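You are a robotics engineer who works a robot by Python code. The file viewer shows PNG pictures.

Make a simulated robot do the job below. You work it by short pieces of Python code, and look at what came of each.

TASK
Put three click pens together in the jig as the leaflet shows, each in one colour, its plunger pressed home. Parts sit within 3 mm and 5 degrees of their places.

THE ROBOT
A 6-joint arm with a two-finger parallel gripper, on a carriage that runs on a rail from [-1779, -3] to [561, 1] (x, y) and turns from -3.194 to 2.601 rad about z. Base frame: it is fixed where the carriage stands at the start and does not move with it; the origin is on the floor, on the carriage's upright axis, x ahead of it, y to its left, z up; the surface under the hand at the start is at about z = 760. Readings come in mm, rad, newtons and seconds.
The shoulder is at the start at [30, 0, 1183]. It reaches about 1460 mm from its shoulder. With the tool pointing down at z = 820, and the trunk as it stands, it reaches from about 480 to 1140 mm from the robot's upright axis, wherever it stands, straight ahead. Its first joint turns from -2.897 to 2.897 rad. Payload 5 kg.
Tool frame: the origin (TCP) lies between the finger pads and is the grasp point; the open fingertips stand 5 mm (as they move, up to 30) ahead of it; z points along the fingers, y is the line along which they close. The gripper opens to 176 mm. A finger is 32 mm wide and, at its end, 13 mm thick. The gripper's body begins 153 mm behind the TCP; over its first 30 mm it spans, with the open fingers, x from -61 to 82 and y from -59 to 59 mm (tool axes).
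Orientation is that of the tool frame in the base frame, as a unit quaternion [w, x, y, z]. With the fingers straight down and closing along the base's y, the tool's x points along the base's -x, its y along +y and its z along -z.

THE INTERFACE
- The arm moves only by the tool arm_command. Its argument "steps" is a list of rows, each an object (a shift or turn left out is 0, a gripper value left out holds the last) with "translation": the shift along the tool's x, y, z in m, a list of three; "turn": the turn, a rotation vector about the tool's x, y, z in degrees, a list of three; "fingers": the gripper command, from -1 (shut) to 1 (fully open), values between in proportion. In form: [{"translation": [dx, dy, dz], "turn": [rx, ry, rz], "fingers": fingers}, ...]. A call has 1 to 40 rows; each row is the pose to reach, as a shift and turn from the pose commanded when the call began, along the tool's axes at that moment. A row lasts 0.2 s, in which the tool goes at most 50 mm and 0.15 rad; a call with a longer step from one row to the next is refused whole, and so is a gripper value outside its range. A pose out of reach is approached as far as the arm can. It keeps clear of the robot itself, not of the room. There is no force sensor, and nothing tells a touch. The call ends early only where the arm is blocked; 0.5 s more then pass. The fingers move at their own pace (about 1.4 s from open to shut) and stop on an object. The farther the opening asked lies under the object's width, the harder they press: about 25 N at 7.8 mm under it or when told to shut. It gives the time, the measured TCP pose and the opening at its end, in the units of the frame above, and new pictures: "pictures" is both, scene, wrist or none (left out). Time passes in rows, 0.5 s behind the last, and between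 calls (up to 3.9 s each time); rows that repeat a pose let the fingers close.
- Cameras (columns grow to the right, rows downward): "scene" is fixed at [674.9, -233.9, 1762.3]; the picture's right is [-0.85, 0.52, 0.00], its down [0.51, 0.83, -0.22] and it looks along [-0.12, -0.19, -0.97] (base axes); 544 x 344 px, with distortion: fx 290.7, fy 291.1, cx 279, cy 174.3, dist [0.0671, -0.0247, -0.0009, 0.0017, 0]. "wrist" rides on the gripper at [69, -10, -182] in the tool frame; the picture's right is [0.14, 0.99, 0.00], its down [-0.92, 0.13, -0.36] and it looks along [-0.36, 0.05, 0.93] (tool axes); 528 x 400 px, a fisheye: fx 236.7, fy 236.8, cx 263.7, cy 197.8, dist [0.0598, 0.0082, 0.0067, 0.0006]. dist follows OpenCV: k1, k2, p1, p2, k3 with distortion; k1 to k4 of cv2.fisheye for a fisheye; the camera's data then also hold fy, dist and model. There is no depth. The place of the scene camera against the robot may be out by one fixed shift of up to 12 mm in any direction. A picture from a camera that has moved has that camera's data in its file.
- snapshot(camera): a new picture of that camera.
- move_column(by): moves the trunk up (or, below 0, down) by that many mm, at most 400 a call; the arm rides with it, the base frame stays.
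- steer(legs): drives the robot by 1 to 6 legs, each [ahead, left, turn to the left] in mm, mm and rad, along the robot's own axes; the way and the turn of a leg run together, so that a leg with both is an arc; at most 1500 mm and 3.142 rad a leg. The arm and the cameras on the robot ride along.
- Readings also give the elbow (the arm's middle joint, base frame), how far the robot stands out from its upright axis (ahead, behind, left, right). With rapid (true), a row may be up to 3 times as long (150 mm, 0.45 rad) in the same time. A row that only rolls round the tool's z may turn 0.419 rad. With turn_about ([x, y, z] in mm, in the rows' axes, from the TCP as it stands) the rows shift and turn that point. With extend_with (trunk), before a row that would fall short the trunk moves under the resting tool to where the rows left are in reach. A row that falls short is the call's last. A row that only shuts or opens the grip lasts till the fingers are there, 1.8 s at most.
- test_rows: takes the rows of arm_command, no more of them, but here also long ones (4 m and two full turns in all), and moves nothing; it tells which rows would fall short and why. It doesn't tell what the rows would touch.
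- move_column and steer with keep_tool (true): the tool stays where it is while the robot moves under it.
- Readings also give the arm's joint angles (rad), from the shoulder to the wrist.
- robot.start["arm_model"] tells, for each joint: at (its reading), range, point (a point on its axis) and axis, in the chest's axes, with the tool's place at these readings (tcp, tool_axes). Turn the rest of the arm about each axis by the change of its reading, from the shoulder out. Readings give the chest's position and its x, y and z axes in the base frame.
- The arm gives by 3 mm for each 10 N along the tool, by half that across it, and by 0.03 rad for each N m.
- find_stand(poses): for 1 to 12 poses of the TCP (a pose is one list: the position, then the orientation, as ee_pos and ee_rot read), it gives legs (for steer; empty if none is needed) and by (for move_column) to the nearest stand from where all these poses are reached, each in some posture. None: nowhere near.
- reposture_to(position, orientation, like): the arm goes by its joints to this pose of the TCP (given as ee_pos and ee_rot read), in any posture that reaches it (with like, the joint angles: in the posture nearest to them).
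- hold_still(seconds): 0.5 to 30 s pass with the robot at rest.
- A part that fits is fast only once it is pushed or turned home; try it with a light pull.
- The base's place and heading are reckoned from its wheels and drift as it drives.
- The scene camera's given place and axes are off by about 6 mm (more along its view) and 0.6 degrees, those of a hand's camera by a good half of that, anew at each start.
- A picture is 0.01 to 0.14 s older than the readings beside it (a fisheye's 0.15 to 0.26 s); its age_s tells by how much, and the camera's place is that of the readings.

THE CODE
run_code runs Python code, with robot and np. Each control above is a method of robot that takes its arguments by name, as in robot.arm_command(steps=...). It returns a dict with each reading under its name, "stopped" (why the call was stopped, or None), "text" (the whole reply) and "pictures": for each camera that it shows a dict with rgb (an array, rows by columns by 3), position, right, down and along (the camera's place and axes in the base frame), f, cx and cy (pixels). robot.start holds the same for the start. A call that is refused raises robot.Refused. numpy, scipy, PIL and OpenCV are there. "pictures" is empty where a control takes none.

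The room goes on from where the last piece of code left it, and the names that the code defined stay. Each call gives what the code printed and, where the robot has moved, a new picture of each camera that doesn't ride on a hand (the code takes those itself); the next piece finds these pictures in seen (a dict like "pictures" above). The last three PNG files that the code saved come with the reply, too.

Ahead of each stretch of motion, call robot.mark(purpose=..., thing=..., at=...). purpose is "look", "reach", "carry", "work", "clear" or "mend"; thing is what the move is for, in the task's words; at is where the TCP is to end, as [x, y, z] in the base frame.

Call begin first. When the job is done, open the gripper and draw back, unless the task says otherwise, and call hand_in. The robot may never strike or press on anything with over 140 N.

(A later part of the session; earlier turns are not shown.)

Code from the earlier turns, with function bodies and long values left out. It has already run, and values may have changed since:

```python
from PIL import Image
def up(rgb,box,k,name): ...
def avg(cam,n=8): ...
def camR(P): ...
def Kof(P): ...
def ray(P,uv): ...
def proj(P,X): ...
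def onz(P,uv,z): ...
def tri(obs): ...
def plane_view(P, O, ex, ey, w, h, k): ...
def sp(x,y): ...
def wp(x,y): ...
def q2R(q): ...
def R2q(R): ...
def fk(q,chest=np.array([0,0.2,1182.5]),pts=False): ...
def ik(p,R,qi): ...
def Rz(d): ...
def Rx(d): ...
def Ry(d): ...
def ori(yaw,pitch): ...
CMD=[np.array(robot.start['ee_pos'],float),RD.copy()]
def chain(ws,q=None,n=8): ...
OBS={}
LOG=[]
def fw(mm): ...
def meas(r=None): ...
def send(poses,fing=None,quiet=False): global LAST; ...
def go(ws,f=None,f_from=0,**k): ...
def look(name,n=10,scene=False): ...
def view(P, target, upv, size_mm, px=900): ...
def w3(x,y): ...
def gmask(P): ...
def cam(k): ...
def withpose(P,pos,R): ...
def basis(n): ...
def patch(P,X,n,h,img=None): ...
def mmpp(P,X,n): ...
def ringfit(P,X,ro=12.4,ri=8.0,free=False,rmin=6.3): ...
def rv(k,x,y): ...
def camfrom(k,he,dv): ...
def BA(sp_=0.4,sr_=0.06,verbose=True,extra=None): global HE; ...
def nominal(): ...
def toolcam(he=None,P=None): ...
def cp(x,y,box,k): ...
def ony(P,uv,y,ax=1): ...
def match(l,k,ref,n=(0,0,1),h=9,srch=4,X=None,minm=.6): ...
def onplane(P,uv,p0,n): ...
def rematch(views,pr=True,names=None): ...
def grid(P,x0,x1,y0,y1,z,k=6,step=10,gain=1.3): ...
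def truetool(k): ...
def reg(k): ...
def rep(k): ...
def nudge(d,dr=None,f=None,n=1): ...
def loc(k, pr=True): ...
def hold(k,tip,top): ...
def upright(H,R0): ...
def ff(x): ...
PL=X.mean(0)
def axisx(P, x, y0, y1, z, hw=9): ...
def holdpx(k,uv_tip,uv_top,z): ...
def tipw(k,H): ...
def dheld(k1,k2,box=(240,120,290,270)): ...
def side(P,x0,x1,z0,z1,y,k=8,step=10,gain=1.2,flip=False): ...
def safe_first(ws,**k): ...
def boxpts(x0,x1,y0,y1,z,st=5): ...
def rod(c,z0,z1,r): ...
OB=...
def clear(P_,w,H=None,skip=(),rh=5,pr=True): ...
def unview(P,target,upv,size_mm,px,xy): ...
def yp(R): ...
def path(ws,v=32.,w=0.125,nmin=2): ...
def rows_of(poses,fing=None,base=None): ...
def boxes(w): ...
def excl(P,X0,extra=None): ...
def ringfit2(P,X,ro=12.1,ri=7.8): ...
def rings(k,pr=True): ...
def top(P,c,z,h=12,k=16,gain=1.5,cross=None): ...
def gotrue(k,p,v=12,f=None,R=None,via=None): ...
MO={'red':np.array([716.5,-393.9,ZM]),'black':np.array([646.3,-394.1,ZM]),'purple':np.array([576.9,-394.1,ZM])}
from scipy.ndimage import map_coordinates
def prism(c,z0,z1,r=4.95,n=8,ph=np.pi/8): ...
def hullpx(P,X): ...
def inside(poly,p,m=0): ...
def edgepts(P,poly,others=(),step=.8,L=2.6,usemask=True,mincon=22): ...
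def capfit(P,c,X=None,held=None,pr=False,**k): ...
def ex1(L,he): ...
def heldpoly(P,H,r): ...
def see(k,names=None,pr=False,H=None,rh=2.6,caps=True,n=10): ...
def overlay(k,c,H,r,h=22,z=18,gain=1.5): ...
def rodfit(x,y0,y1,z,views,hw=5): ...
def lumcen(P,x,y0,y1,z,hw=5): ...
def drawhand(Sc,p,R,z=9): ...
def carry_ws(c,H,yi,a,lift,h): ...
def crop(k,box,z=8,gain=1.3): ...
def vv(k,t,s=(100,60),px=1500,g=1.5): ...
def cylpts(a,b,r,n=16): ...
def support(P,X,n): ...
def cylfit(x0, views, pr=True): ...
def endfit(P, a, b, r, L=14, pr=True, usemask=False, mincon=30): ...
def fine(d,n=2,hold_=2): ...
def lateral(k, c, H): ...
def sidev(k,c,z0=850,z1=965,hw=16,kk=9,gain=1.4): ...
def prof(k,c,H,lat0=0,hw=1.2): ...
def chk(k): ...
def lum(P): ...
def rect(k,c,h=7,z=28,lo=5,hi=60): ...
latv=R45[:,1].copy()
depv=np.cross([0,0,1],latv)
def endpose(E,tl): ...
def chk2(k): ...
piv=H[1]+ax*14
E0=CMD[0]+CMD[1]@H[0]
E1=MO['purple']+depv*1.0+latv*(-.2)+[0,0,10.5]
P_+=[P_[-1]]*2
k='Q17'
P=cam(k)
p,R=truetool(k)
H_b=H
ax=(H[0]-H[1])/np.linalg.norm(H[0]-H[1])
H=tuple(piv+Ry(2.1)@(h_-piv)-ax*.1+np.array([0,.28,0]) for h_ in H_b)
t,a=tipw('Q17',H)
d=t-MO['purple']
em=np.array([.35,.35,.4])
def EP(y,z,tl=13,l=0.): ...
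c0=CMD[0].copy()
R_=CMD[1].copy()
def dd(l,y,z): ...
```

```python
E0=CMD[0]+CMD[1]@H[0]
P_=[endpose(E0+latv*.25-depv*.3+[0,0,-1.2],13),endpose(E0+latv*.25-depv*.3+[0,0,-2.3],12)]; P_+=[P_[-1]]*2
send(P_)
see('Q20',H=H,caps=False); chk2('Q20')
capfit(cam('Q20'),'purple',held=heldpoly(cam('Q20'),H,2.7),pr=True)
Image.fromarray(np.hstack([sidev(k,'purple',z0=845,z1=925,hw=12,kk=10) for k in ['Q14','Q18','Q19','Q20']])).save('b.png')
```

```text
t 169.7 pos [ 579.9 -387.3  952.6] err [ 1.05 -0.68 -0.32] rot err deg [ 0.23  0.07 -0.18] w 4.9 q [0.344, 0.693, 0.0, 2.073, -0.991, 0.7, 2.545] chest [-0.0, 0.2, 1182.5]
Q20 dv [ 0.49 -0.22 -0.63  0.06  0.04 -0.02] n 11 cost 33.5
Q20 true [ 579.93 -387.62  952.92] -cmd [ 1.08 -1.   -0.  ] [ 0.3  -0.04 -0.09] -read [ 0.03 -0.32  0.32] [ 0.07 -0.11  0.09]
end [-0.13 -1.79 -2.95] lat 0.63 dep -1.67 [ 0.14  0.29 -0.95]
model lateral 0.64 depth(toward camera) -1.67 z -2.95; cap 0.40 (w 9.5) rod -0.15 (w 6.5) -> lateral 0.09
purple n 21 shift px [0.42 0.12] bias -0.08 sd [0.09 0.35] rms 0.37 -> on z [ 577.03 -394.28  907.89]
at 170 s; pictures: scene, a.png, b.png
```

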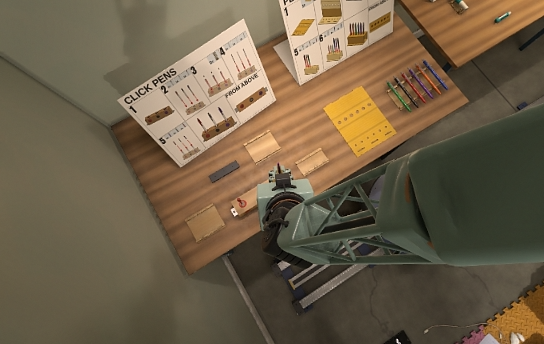

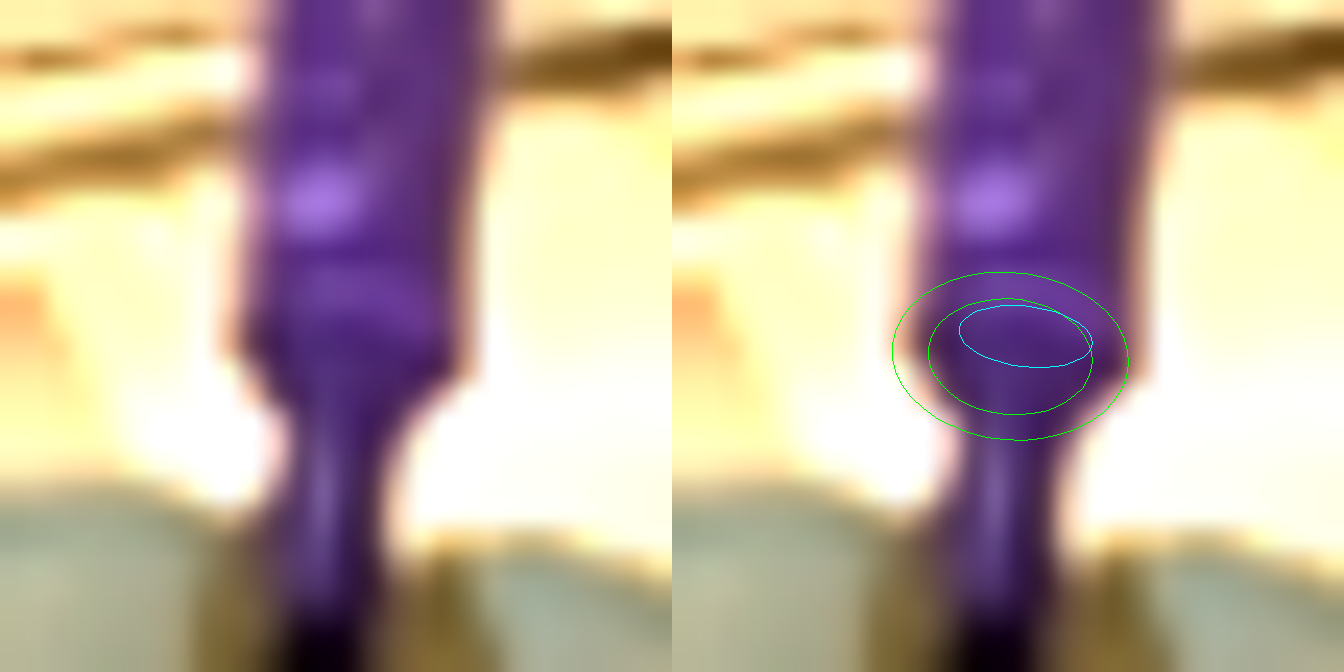

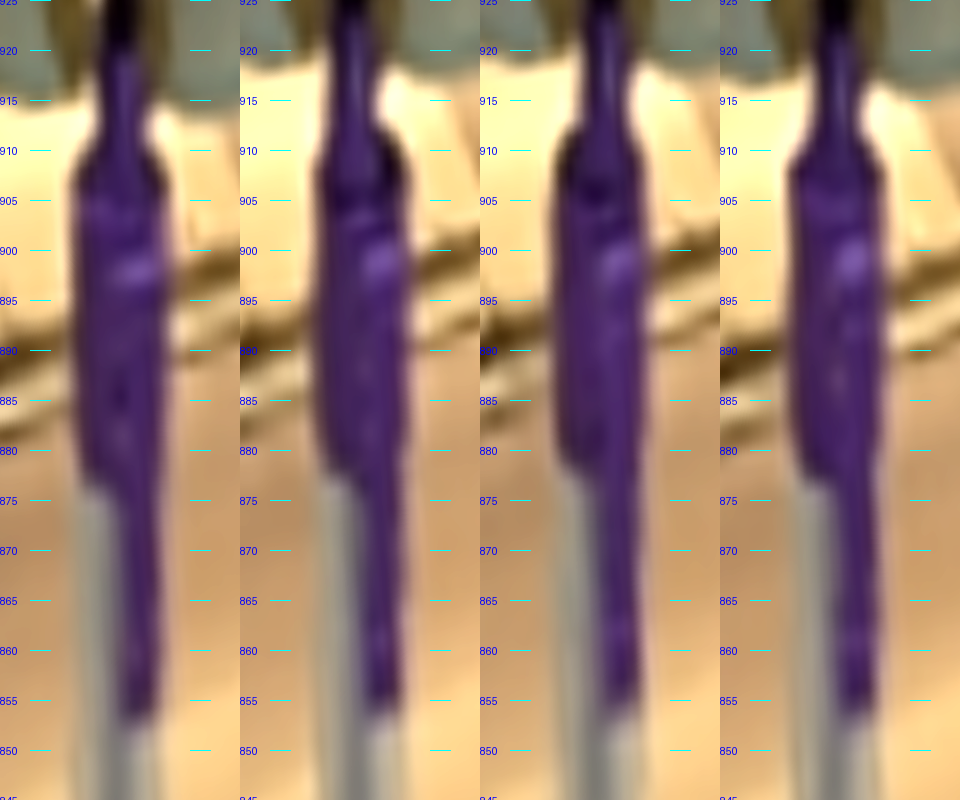

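```python
H_c=H
H=tuple(piv+Ry(2.3)@(h_-piv) for h_ in H_c)
t,a=tipw('Q20',H); d=t-MO['purple']; print(d@latv,d@depv,d[2],np.degrees(np.arccos(-a[2])))
E0=CMD[0]+CMD[1]@H[0]; print(E0-MO['purple'])
E1=MO['purple']+np.array([-.4,0.1,-6.5])
P_=[]
for s,sz in ((.12,.02),(.32,.1),(.55,.25),(.78,.5),(.93,.8),(1,1)):
    E=E0+(E1-E0)*s; E[2]=E0[2]+(E1[2]-E0[2])*sz; P_.append(endpose(E,12-19*s))
P_+=[P_[-1]]
print(P_[-1][1]@(H[0]-H[1])/58.1); tx=robot.test_rows(steps=rows_of(P_))['text']; print(tx)
if 'every row' in tx:
    send(P_); see('Q21',H=H,caps=False); chk2('Q21')
    Image.fromarray(np.hstack([crop(k,(250,120,282,230),z=9,gain=1.8) for k in ['Q16','Q19','Q20','Q21']])).save('b.png')
```

```text
0.6315510888794992 -0.007176638864843154 -2.357657543776554 20.692882437779268
[-0.52  0.47 -2.32]
[ 0.01  0.02 -1.  ]
every row is in reach
t 171.4 pos [ 585.4 -373.7  942.9] err [ 0.06 -0.31 -0.85] rot err deg [-0.02 -0.23 -0.04] w 4.9 q [0.202, 0.827, 0.0, 2.042, -1.155, 0.991, 2.834] chest [0.1, 0.1, 1182.5]
Q21 dv [-0.02  0.47  0.03 -0.04  0.11 -0.1 ] n 11 cost 13.0
Q21 true [ 585.12 -373.46  943.11] -cmd [-0.21 -0.07 -0.63] [ 0.04 -0.24 -0.24] -read [-0.28  0.24  0.21] [ 0.06 -0.01 -0.2 ]
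end [-0.52  0.09 -7.19] lat -0.54 dep -0.13 [ 0.02  0.02 -1.  ]
model lateral -0.57 depth(toward camera) -0.14 z -7.19; cap -0.53 (w 9.6) rod -0.02 (w 8.6) -> lateral -0.07
at 171 s; pictures: scene, a.png, b.png
```

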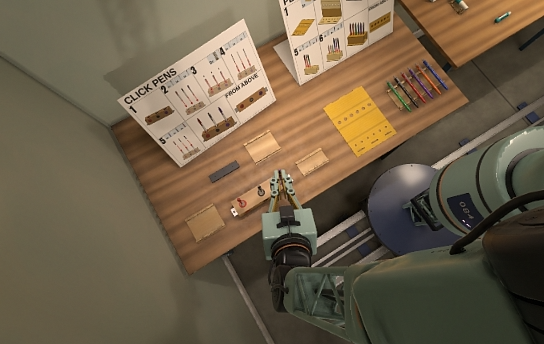

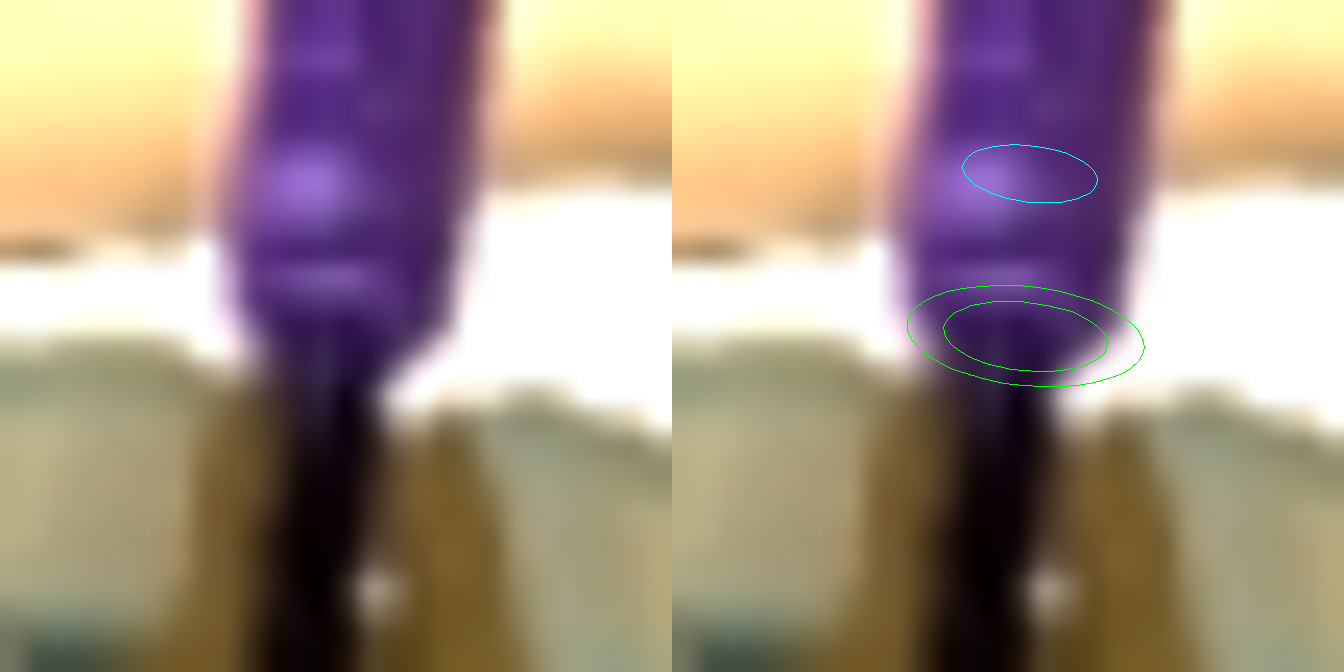

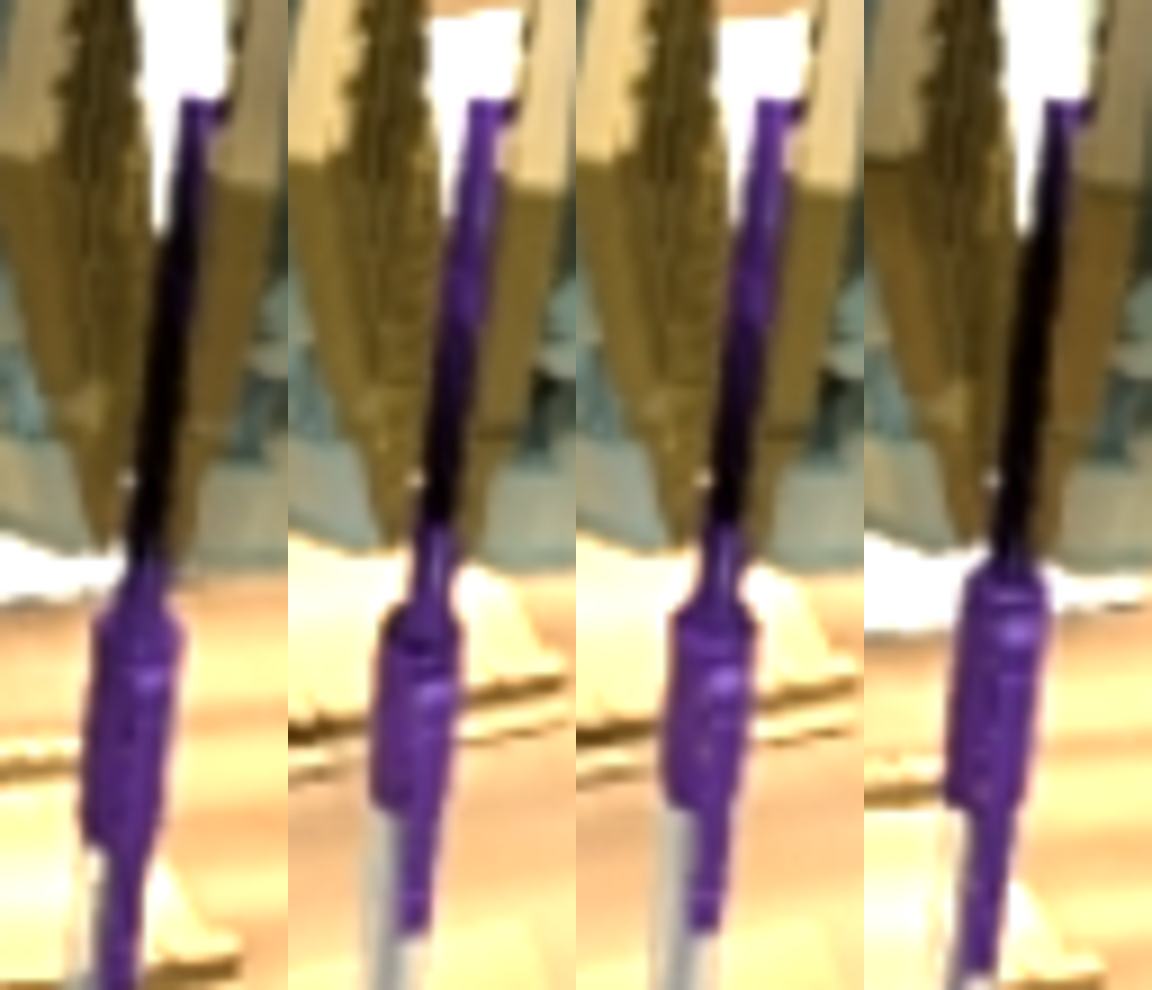

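```python
r=fine(latv*.4-depv*.6+[0,0,-7.3],n=2,hold_=0)
if abs(r['ee_pos'][2]-CMD[0][2])<2.5:
    robot.mark(purpose='clear',thing='purple plunger',at=[float(v) for v in CMD[0]])
    send([(CMD[0],CMD[1])]*3,[fw(18)]*3)
see('Q22',caps=False)
Image.fromarray(np.hstack([sidev('Q22',c,z0=850,z1=965,hw=16,kk=8) for c in ['purple','black','red']])).save('a.png')
Image.fromarray(np.clip(OBS['Q22']['rgb']*1.3,0,255).astype(np.uint8)).resize((1056,800),Image.BICUBIC).rotate(180).save('b.png')
```

```text
t 172.1 pos [ 585.7 -374.   934.4] err [ 0.25  0.11 -2.05] rot err deg [-0.09 -0.03 -0.23] w 4.9 q [0.201, 0.84, 0.0, 2.04, -1.159, 0.991, 2.845] chest [0.1, 0.2, 1182.4]
t 173.1 pos [ 585.9 -374.   934.5] err [ 0.45  0.11 -1.95] rot err deg [ 0.13 -0.19 -0.05] w 17.8 q [0.202, 0.838, 0.0, 2.04, -1.161, 0.988, 2.843] chest [-0.0, 0.2, 1182.5]
Q22 dv [ 1.6  -0.42  0.4  -0.03  0.03 -0.01] n 10 cost 15.0
Q22 true [ 585.52 -373.57  935.29] -cmd [ 0.07  0.54 -1.16] [ 0.   -0.24 -0.18] -read [-0.38  0.43  0.79] [-0.13 -0.05 -0.13]
at 173 s; pictures: scene, a.png, b.png
```

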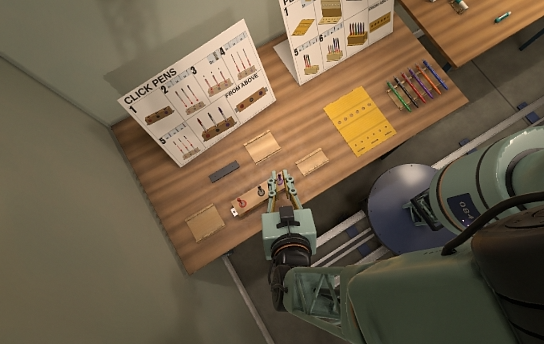

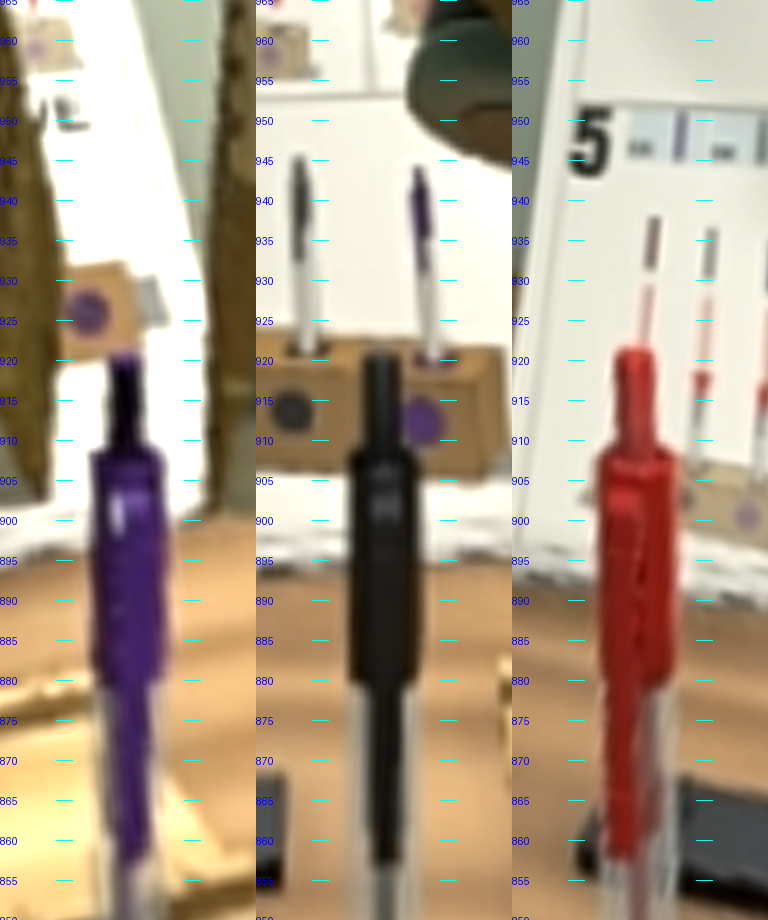

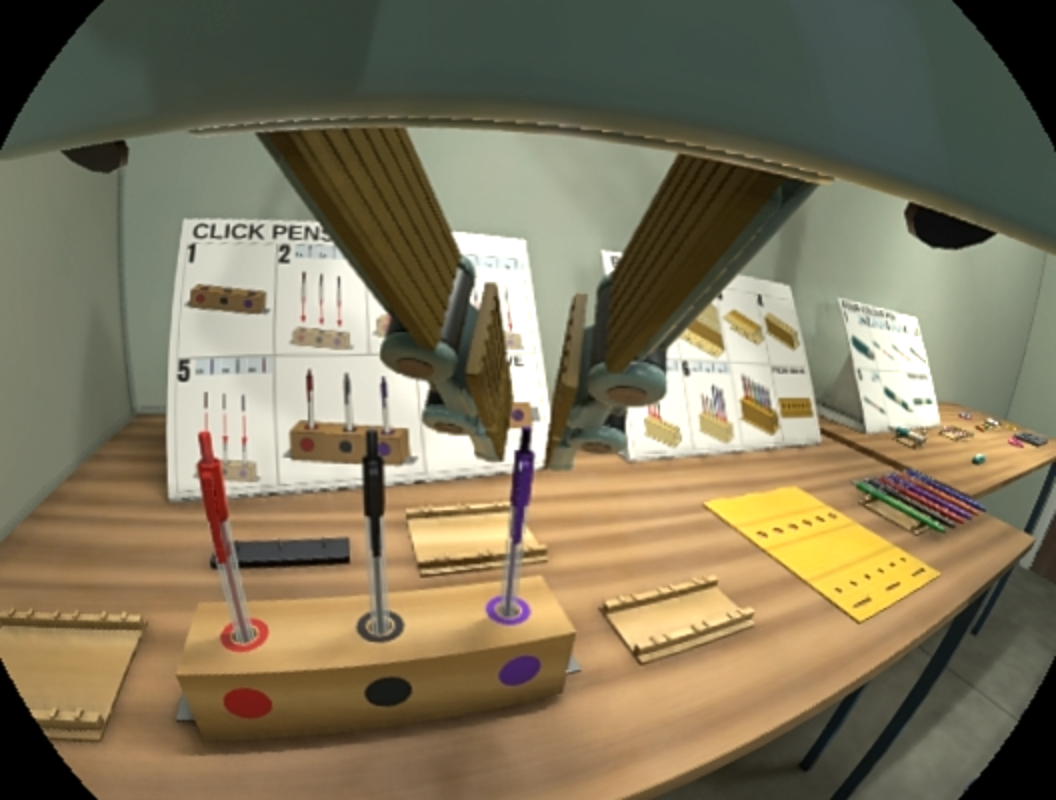

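```python
OB['purple']=OB['black']+(MO['purple']-MO['black']); print(OB['purple'][:,2].max())
RV=ori(-115,0)
def over(c,z): return np.r_[MO[c][:2],z]
c0=CMD[0].copy()
ws=[(c0+[0,0,22],ori(-115,-49),14),(over('purple',966)+depv*10,ori(-115,-27)),(over('purple',962),ori(-115,-4)),(over('purple',955),RV,8)]
P_=path(ws)
for p,R in P_: print(p.round(1),yp(R).round(0),round(min((p+R@[sx,0,28.5])[2] for sx in(-16,16)),1))
clear(P_[2:],0)
print(robot.test_rows(steps=rows_of(P_))['text'])
```

```text
922.013529653468
[ 585.4 -374.1  943.8] [-115.  -52.] 913.6
[ 585.4 -374.1  956. ] [-115.  -50.] 925.4
[ 585.1 -374.9  960.9] [-115.  -46.] 929.7
[ 583.8 -378.2  963.9] [-115.  -40.] 931.7
[ 582.  -382.4  965.6] [-115.  -32.] 933.0
[ 580.5 -385.8  966. ] [-115.  -25.] 933.4
[ 579.  -389.2  965.5] [-115.  -18.] 933.4
[ 577.5 -392.3  964.3] [-115.  -11.] 933.3
[ 576.7 -394.   962.5] [-115.   -5.] 932.7
[ 576.7 -394.   958.2] [-115.   -1.] 929.3
[ 576.7 -394.   955. ] [-115.    0.] 926.5
9 rows; clearances {'black': (36.7, 0, 'box1'), 'purple': (4.5, 8, 'box0')}
every row is in reach
at 173 s; pictures: scene
```

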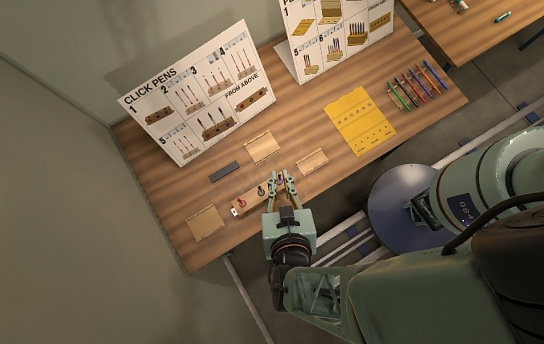

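```python
robot.mark(purpose='reach',thing='purple plunger',at=[576.7,-394,955])
send(P_,[fw(18) if i<4 else -1 for i in range(len(P_))])
see('R1',caps=False)
Image.fromarray(np.hstack([sidev('R1',c,z0=850,z1=965,hw=16,kk=8) for c in ['purple','black','red']])).save('a.png')
Image.fromarray(crop('R1',(100,80,340,240),z=5,gain=1.4)).save('b.png')
```

```text
t 175.7 pos [ 575.7 -394.2  955.2] err [-1.   -0.17  0.2 ] rot err deg [-0.16  0.04 -0.  ] w 0.0 q [0.625, 0.623, 0.0, 2.037, -0.002, 0.48, 1.386] chest [0.1, -0.1, 1182.5]
R1 dv [-0.02 -0.5   0.98 -0.25  0.19  0.1 ] n 8 cost 21.0
R1 true [ 576.17 -395.21  956.28] -cmd [-0.53 -1.18  1.28] [-0.33  0.18  0.03] -read [ 0.47 -1.01  1.08] [-0.17  0.15  0.04]
at 176 s; pictures: scene, a.png, b.png
```

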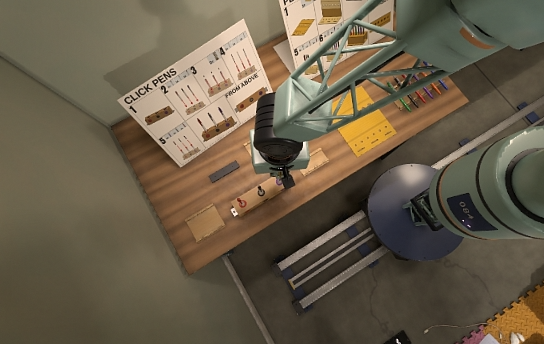

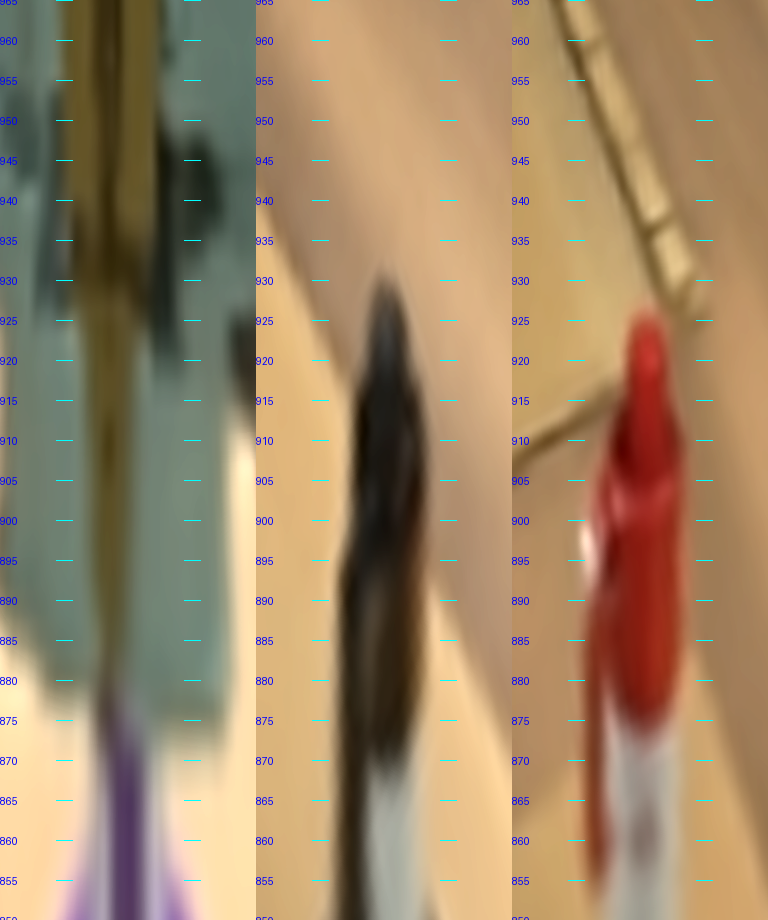

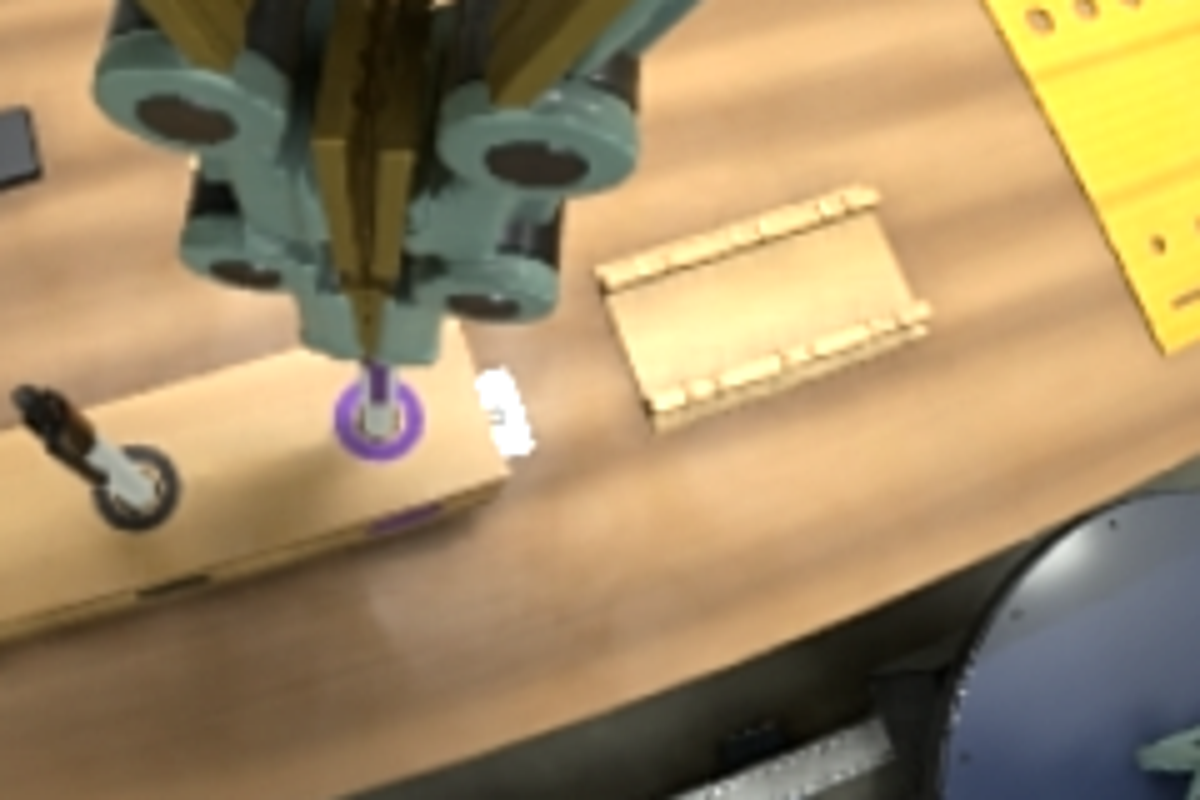

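```python
robot.mark(purpose='work',thing='purple plunger',at=[576.7,-394,945])
send([(over('purple',z),RV) for z in (950,946,942.5,939.5,939.5)])
see('R2',caps=False)
Image.fromarray(np.hstack([crop(k,(220,110,310,200),z=8,gain=1.4) for k in ('R1','R2')])).save('b.png')
```

```text
t 176.9 pos [ 575.8 -394.1  939.3] err [-0.9  -0.07 -0.2 ] rot err deg [ 0.06 -0.1  -0.07] w 0.0 q [0.627, 0.644, 0.0, 2.044, 0.003, 0.454, 1.379] chest [-0.0, 0.1, 1182.5]
R2 dv [-0.08  0.37  0.35  0.05  0.12  0.06] n 11 cost 25.4
R2 true [ 576.2  -394.01  939.71] -cmd [-0.5   0.02  0.21] [ 0.09 -0.02 -0.01] -read [0.4  0.09 0.41] [0.03 0.08 0.05]
at 177 s; pictures: scene, b.png
```

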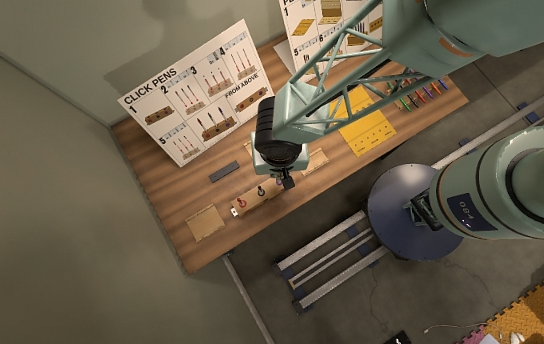

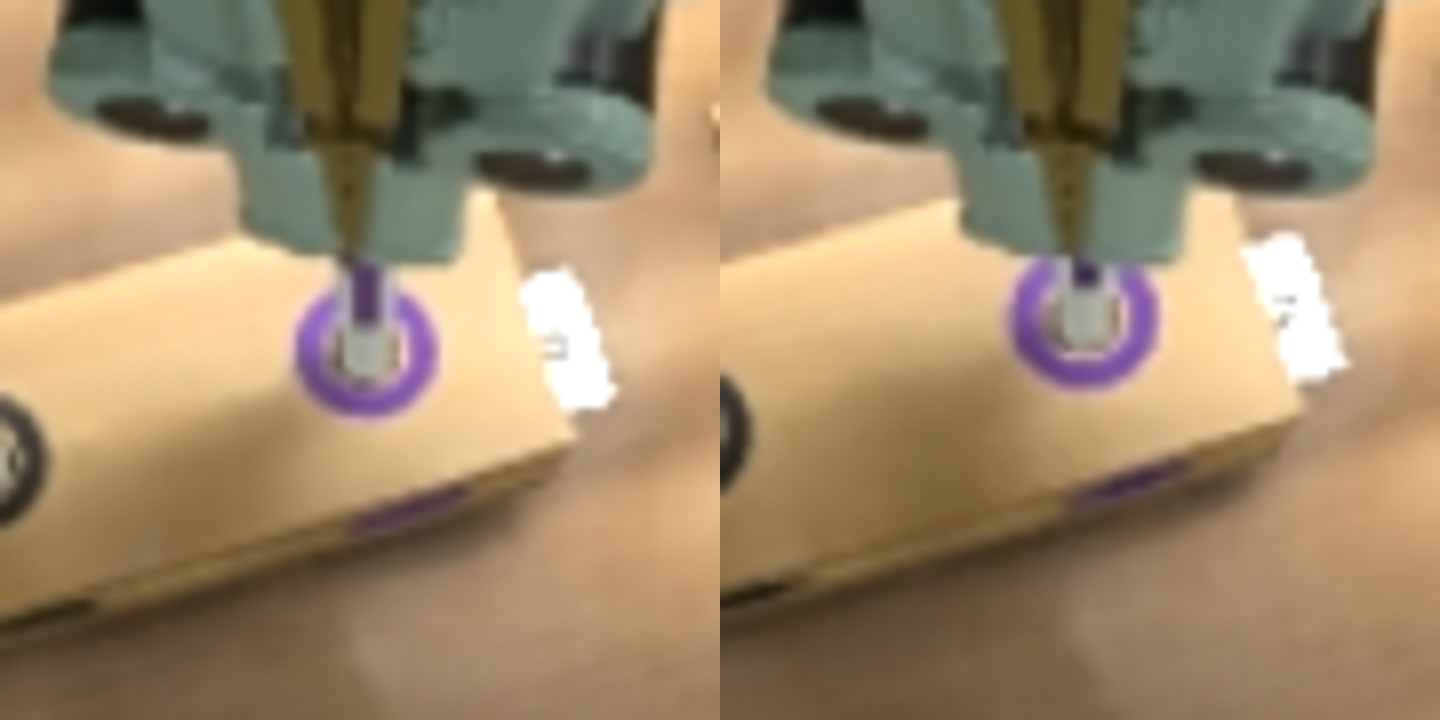

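```python
send([(over('purple',z),RV) for z in (936,933,930.5,930.5)])
see('R3',caps=False)
Image.fromarray(np.hstack([crop(k,(220,110,310,200),z=8,gain=1.4) for k in ('R2','R3')])).save('b.png')
```

```text
t 177.7 pos [ 576.2 -392.9  936.2] err [-0.5   1.13  5.7 ] rot err deg [-0.04 -0.16 -0.  ] w 0.0 q [0.625, 0.649, 0.0, 2.046, 0.002, 0.445, 1.381] chest [-0.5, 0.5, 1182.7]
R3 dv [ 0.11 -0.46 -0.96 -0.12  0.01  0.14] n 12 cost 24.0
R3 true [ 576.1  -393.19  936.79] -cmd [-0.6   0.84  6.29] [-0.06 -0.22 -0.04] -read [-0.1  -0.29  0.59] [-0.03 -0.06 -0.03]
at 178 s; pictures: scene, b.png
```

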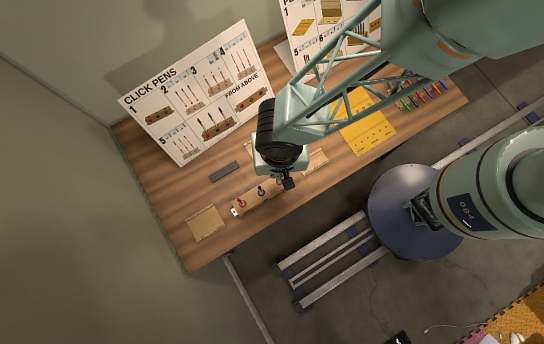

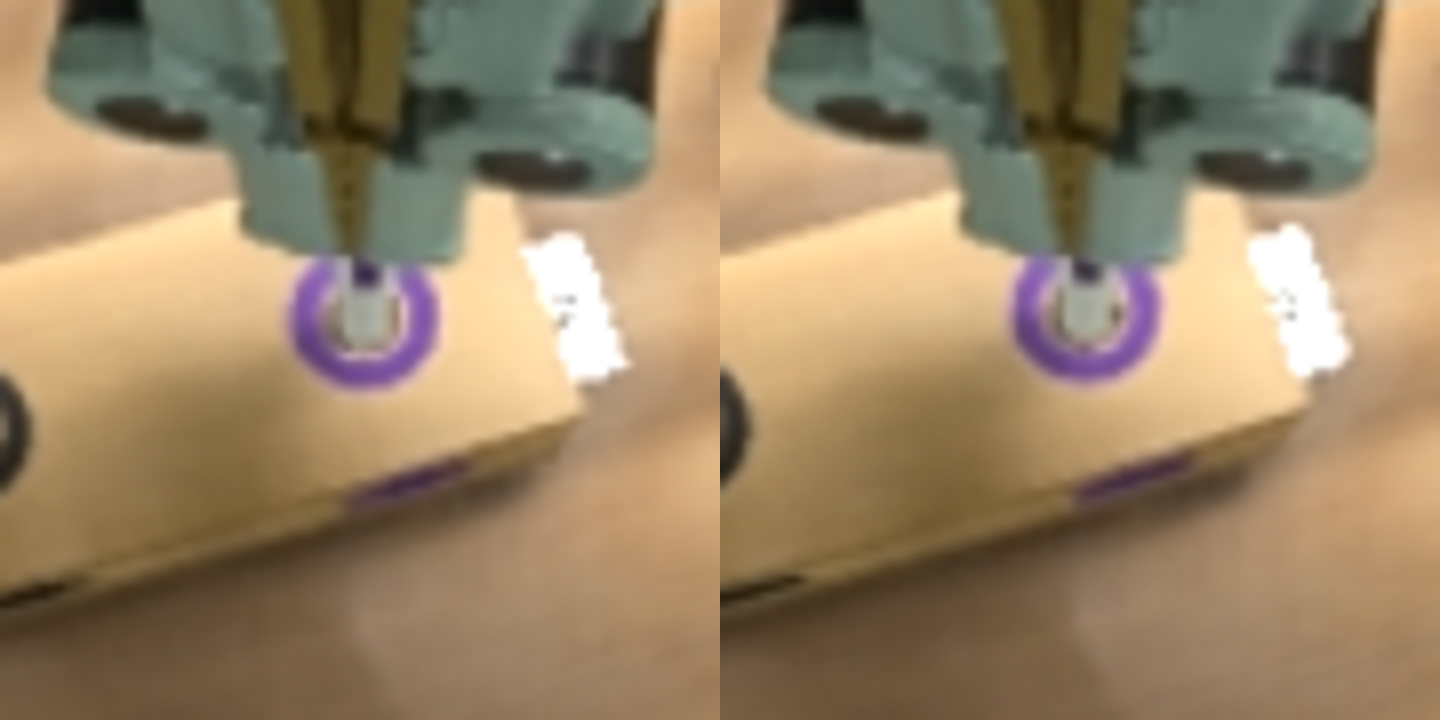

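```python
robot.mark(purpose='reach',thing='black plunger',at=[646.2,-394.2,955])
def hop(a,b):
    pa,pb=MO[a][:2],MO[b][:2]
    return [(np.r_[pa+(pb-pa)*s,z],RV) for s,z in ((0,941),(0,954),(.08,961),(.4,963),(.78,962),(.97,958),(1,955))]
send(hop('purple','black'))
see('R4',caps=False)
Image.fromarray(np.hstack([sidev('R4','purple',z0=850,z1=945,hw=16,kk=9),sidev('R4','red',z0=850,z1=945,hw=16,kk=9),sidev('R1','black',z0=850,z1=945,hw=16,kk=9)])).save('a.png')
Image.fromarray(crop('R4',(160,80,380,240),z=6,gain=1.4)).save('b.png')
```

```text
t 179.6 pos [ 644.1 -393.9  953.9] err [-2.14  0.3  -1.1 ] rot err deg [ 0.1   0.06 -0.07] w 0.0 q [0.569, 0.677, 0.0, 1.902, 0.0, 0.562, 1.438] chest [-0.1, 0.3, 1182.5]
R4 dv [-0.97 -0.36 -0.77  0.04  0.14  0.05] n 10 cost 18.6
R4 true [ 644.83 -394.29  954.63] -cmd [-1.41 -0.1  -0.37] [ 0.01  0.13 -0.02] -read [ 0.73 -0.39  0.73] [-0.09  0.07  0.05]
at 180 s; pictures: scene, a.png, b.png
```

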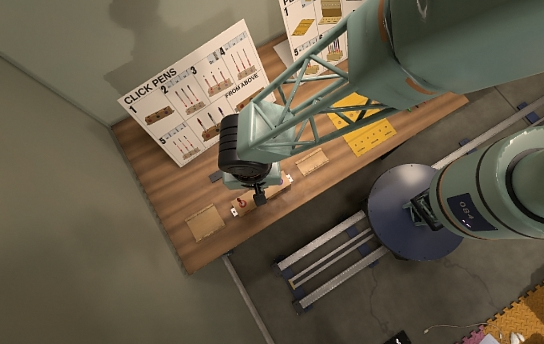

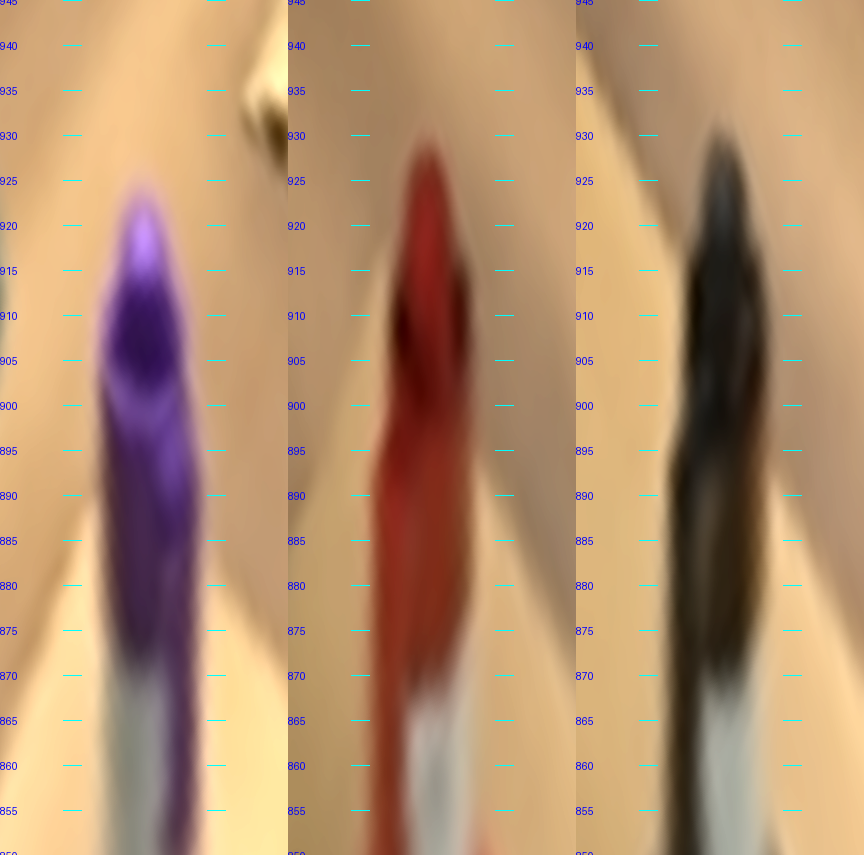

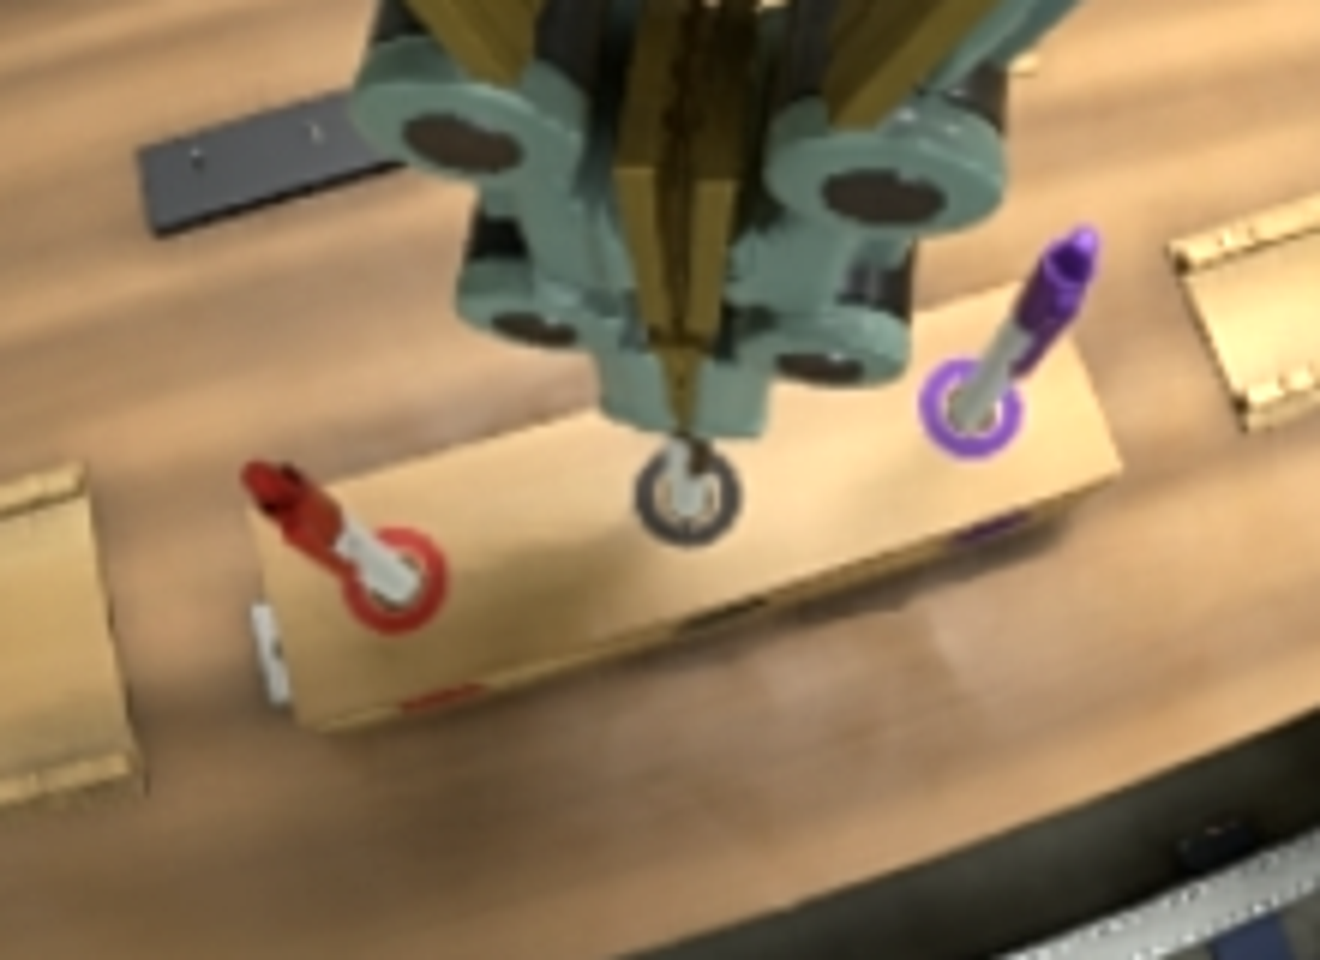

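```python
def toph(k,c,z0=920,r=2.45):
    P=cam(k); d=MO[c]-P['position']; d[2]=0; d/=np.linalg.norm(d); ex=np.cross(d,[0,0,1])
    # outline along the axis: far edge of the button top; near edge of the cap's foot as a check on the barrel's lean
    out=[]
    for (za,zb,off,sx) in ((z0-4,z0+14,d*r,0),):
        zs=np.arange(za,zb,.05); g=[]
        for s in (-.6,0,.6):
            q=proj(P,np.c_[np.tile(MO[c][:2]+off[:2]+ex[:2]*s,(len(zs),1)),zs])
            g.append(np.stack([map_coordinates(P['rgb'][...,ch].astype(float),[q[:,1],q[:,0]],order=1) for ch in range(3)],1))
        g=np.mean(g,0); print(k,c,'elev %.0f'%np.degrees(np.arctan2(P['position'][2]-920,np.linalg.norm((MO[c]-P['position'])[:2]))),[(round(z),int(v[1])) for z,v in zip(zs[::20],g[::20])])
for k,c in (('R4','purple'),('R4','red'),('R1','black'),('R1','red'),('Q13','black'),('Q17','black'),('Q17','red'),('Q22','red')): toph(k,c,z0=916)
# the leaflet's last two panels, from the sharpest view
Image.fromarray(np.hstack([crop('Q22',(310,150,450,235),z=9,gain=1.1)])).save('a.png')
print(PL)
```

```text
R4 purple elev 63 [(912, 87), (913, 95), (914, 99), (915, 102), (916, 103), (917, 105), (918, 113), (919, 122), (920, 130), (921, 135), (922, 138), (923, 139), (924, 140), (925, 140), (926, 140), (927, 141), (928, 141), (929, 141)]
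R4 red elev 69 [(912, 25), (913, 26), (914, 27), (915, 27), (916, 28), (917, 29), (918, 32), (919, 36), (920, 42), (921, 53), (922, 66), (923, 80), (924, 90), (925, 95), (926, 98), (927, 100), (928, 101), (929, 102)]
R1 black elev 69 [(912, 26), (913, 30), (914, 34), (915, 38), (916, 41), (917, 45), (918, 48), (919, 50), (920, 53), (921, 59), (922, 67), (923, 78), (924, 89), (925, 100), (926, 108), (927, 111), (928, 112), (929, 113)]
R1 red elev 58 [(912, 24), (913, 25), (914, 28), (915, 33), (916, 37), (917, 40), (918, 43), (919, 49), (920, 61), (921, 75), (922, 93), (923, 107), (924, 112), (925, 113), (926, 112), (927, 108), (928, 103), (929, 96)]
Q13 black elev 46 [(912, 21), (913, 21), (914, 21), (915, 23), (916, 30), (917, 41), (918, 47), (919, 50), (920, 60), (921, 85), (922, 126), (923, 134), (924, 131), (925, 126), (926, 122), (927, 119), (928, 115), (929, 111)]
Q17 black elev 47 [(912, 19), (913, 20), (914, 21), (915, 27), (916, 35), (917, 43), (918, 49), (919, 59), (920, 80), (921, 119), (922, 131), (923, 132), (924, 131), (925, 131), (926, 130), (927, 128), (928, 126), (929, 122)]
Q17 red elev 43 [(912, 27), (913, 28), (914, 28), (915, 29), (916, 32), (917, 41), (918, 49), (919, 52), (920, 61), (921, 79), (922, 92), (923, 99), (924, 102), (925, 106), (926, 108), (927, 109), (928, 110), (929, 111)]
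Q22 red elev 20 [(912, 47), (913, 45), (914, 42), (915, 42), (916, 41), (917, 40), (918, 42), (919, 48), (920, 65), (921, 119), (922, 141), (923, 145), (924, 147), (925, 150), (926, 152), (927, 153), (928, 157), (929, 166)]
[ 542.04 -720.6   876.93]
at 180 s; pictures: a.png
```

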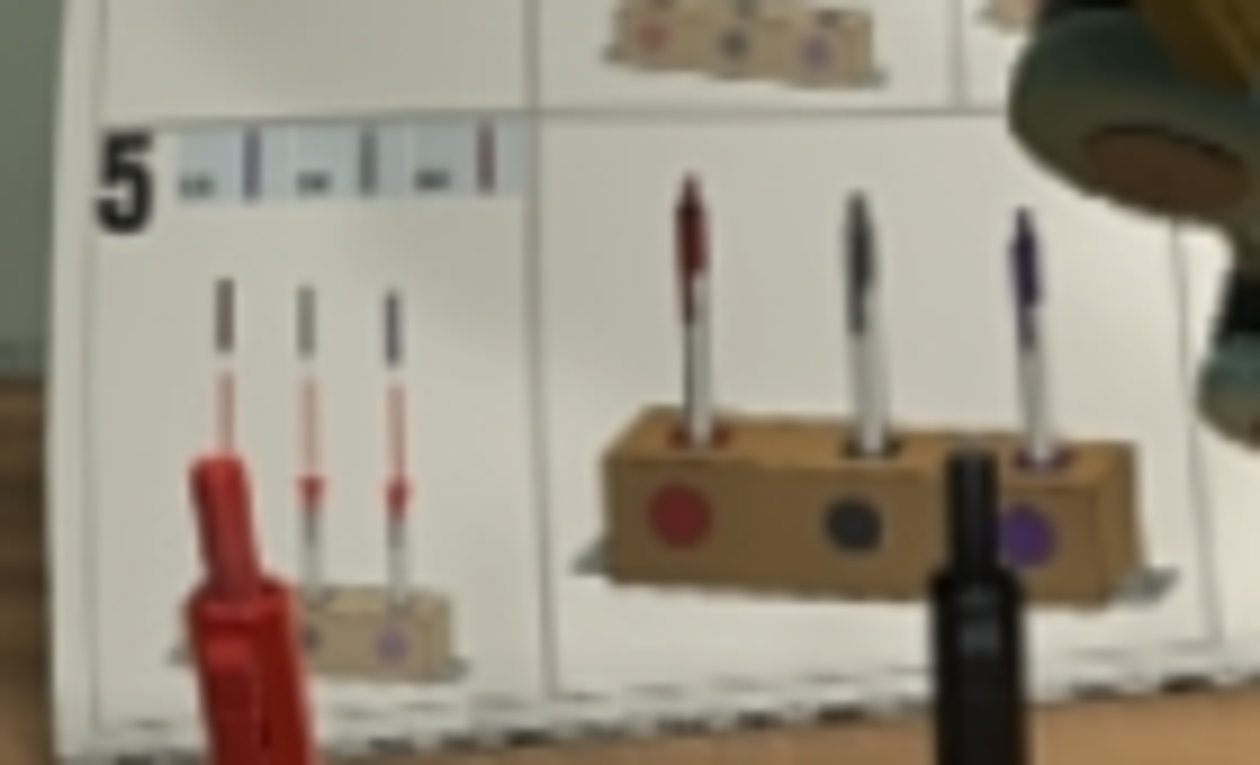

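```python
robot.mark(purpose='work',thing='black plunger',at=[646.2,-394.2,936.5])
def press(c,dx=0): return [(over(c,z)+[dx,0,0],RV) for z in (950,945.5,941,937,933.5,930.5,930.5)]
r=send(press('black',.6))
if r['ee_pos'][2]-930.5>3:
    robot.mark(purpose='reach',thing='red plunger',at=[716.2,-394.3,955])
    send(hop('black','red'))
see('R5',caps=False)
toph('R5','black',916); toph('R5','purple',916)
Image.fromarray(np.hstack([sidev('R5','purple',z0=850,z1=945,hw=16,kk=9),sidev('R5','black',z0=850,z1=945,hw=16,kk=9),sidev('R4','purple',z0=850,z1=945,hw=16,kk=9),sidev('R1','red',z0=850,z1=945,hw=16,kk=9)])).save('a.png')
Image.fromarray(crop('R5',(120,80,340,240),z=6,gain=1.4)).save('b.png')
```

```text
t 181.1 pos [ 646.7 -393.7  936.8] err [-0.14  0.5   6.3 ] rot err deg [-0.13 -0.22 -0.16] w 0.0 q [0.569, 0.7, 0.0, 1.906, 0.002, 0.531, 1.438] chest [-0.4, 0.5, 1182.7]
t 182.9 pos [ 714.1 -392.9  955.1] err [-2.05  1.36  0.1 ] rot err deg [ 0.    0.   -0.16] w 0.0 q [0.522, 0.737, 0.0, 1.754, 0.0, 0.651, 1.487] chest [-0.1, 0.3, 1182.5]
R5 dv [-0.28 -0.46  0.77 -0.12  0.1   0.08] n 9 cost 18.6
R5 true [ 714.75 -393.53  955.09] -cmd [-1.4   0.74  0.09] [-0.07  0.2  -0.06] -read [ 0.65 -0.63 -0.01] [-0.07  0.2   0.1 ]
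R5 black elev 63 [(912, 86), (913, 92), (914, 95), (915, 92), (916, 91), (917, 95), (918, 100), (919, 106), (920, 110), (921, 113), (922, 114), (923, 115), (924, 116), (925, 117), (926, 118), (927, 120), (928, 123), (929, 125)]
R5 purple elev 51 [(912, 36), (913, 51), (914, 64), (915, 74), (916, 82), (917, 92), (918, 106), (919, 122), (920, 133), (921, 136), (922, 137), (923, 138), (924, 140), (925, 140), (926, 141), (927, 141), (928, 140), (929, 140)]
at 183 s; pictures: scene, a.png, b.png
```

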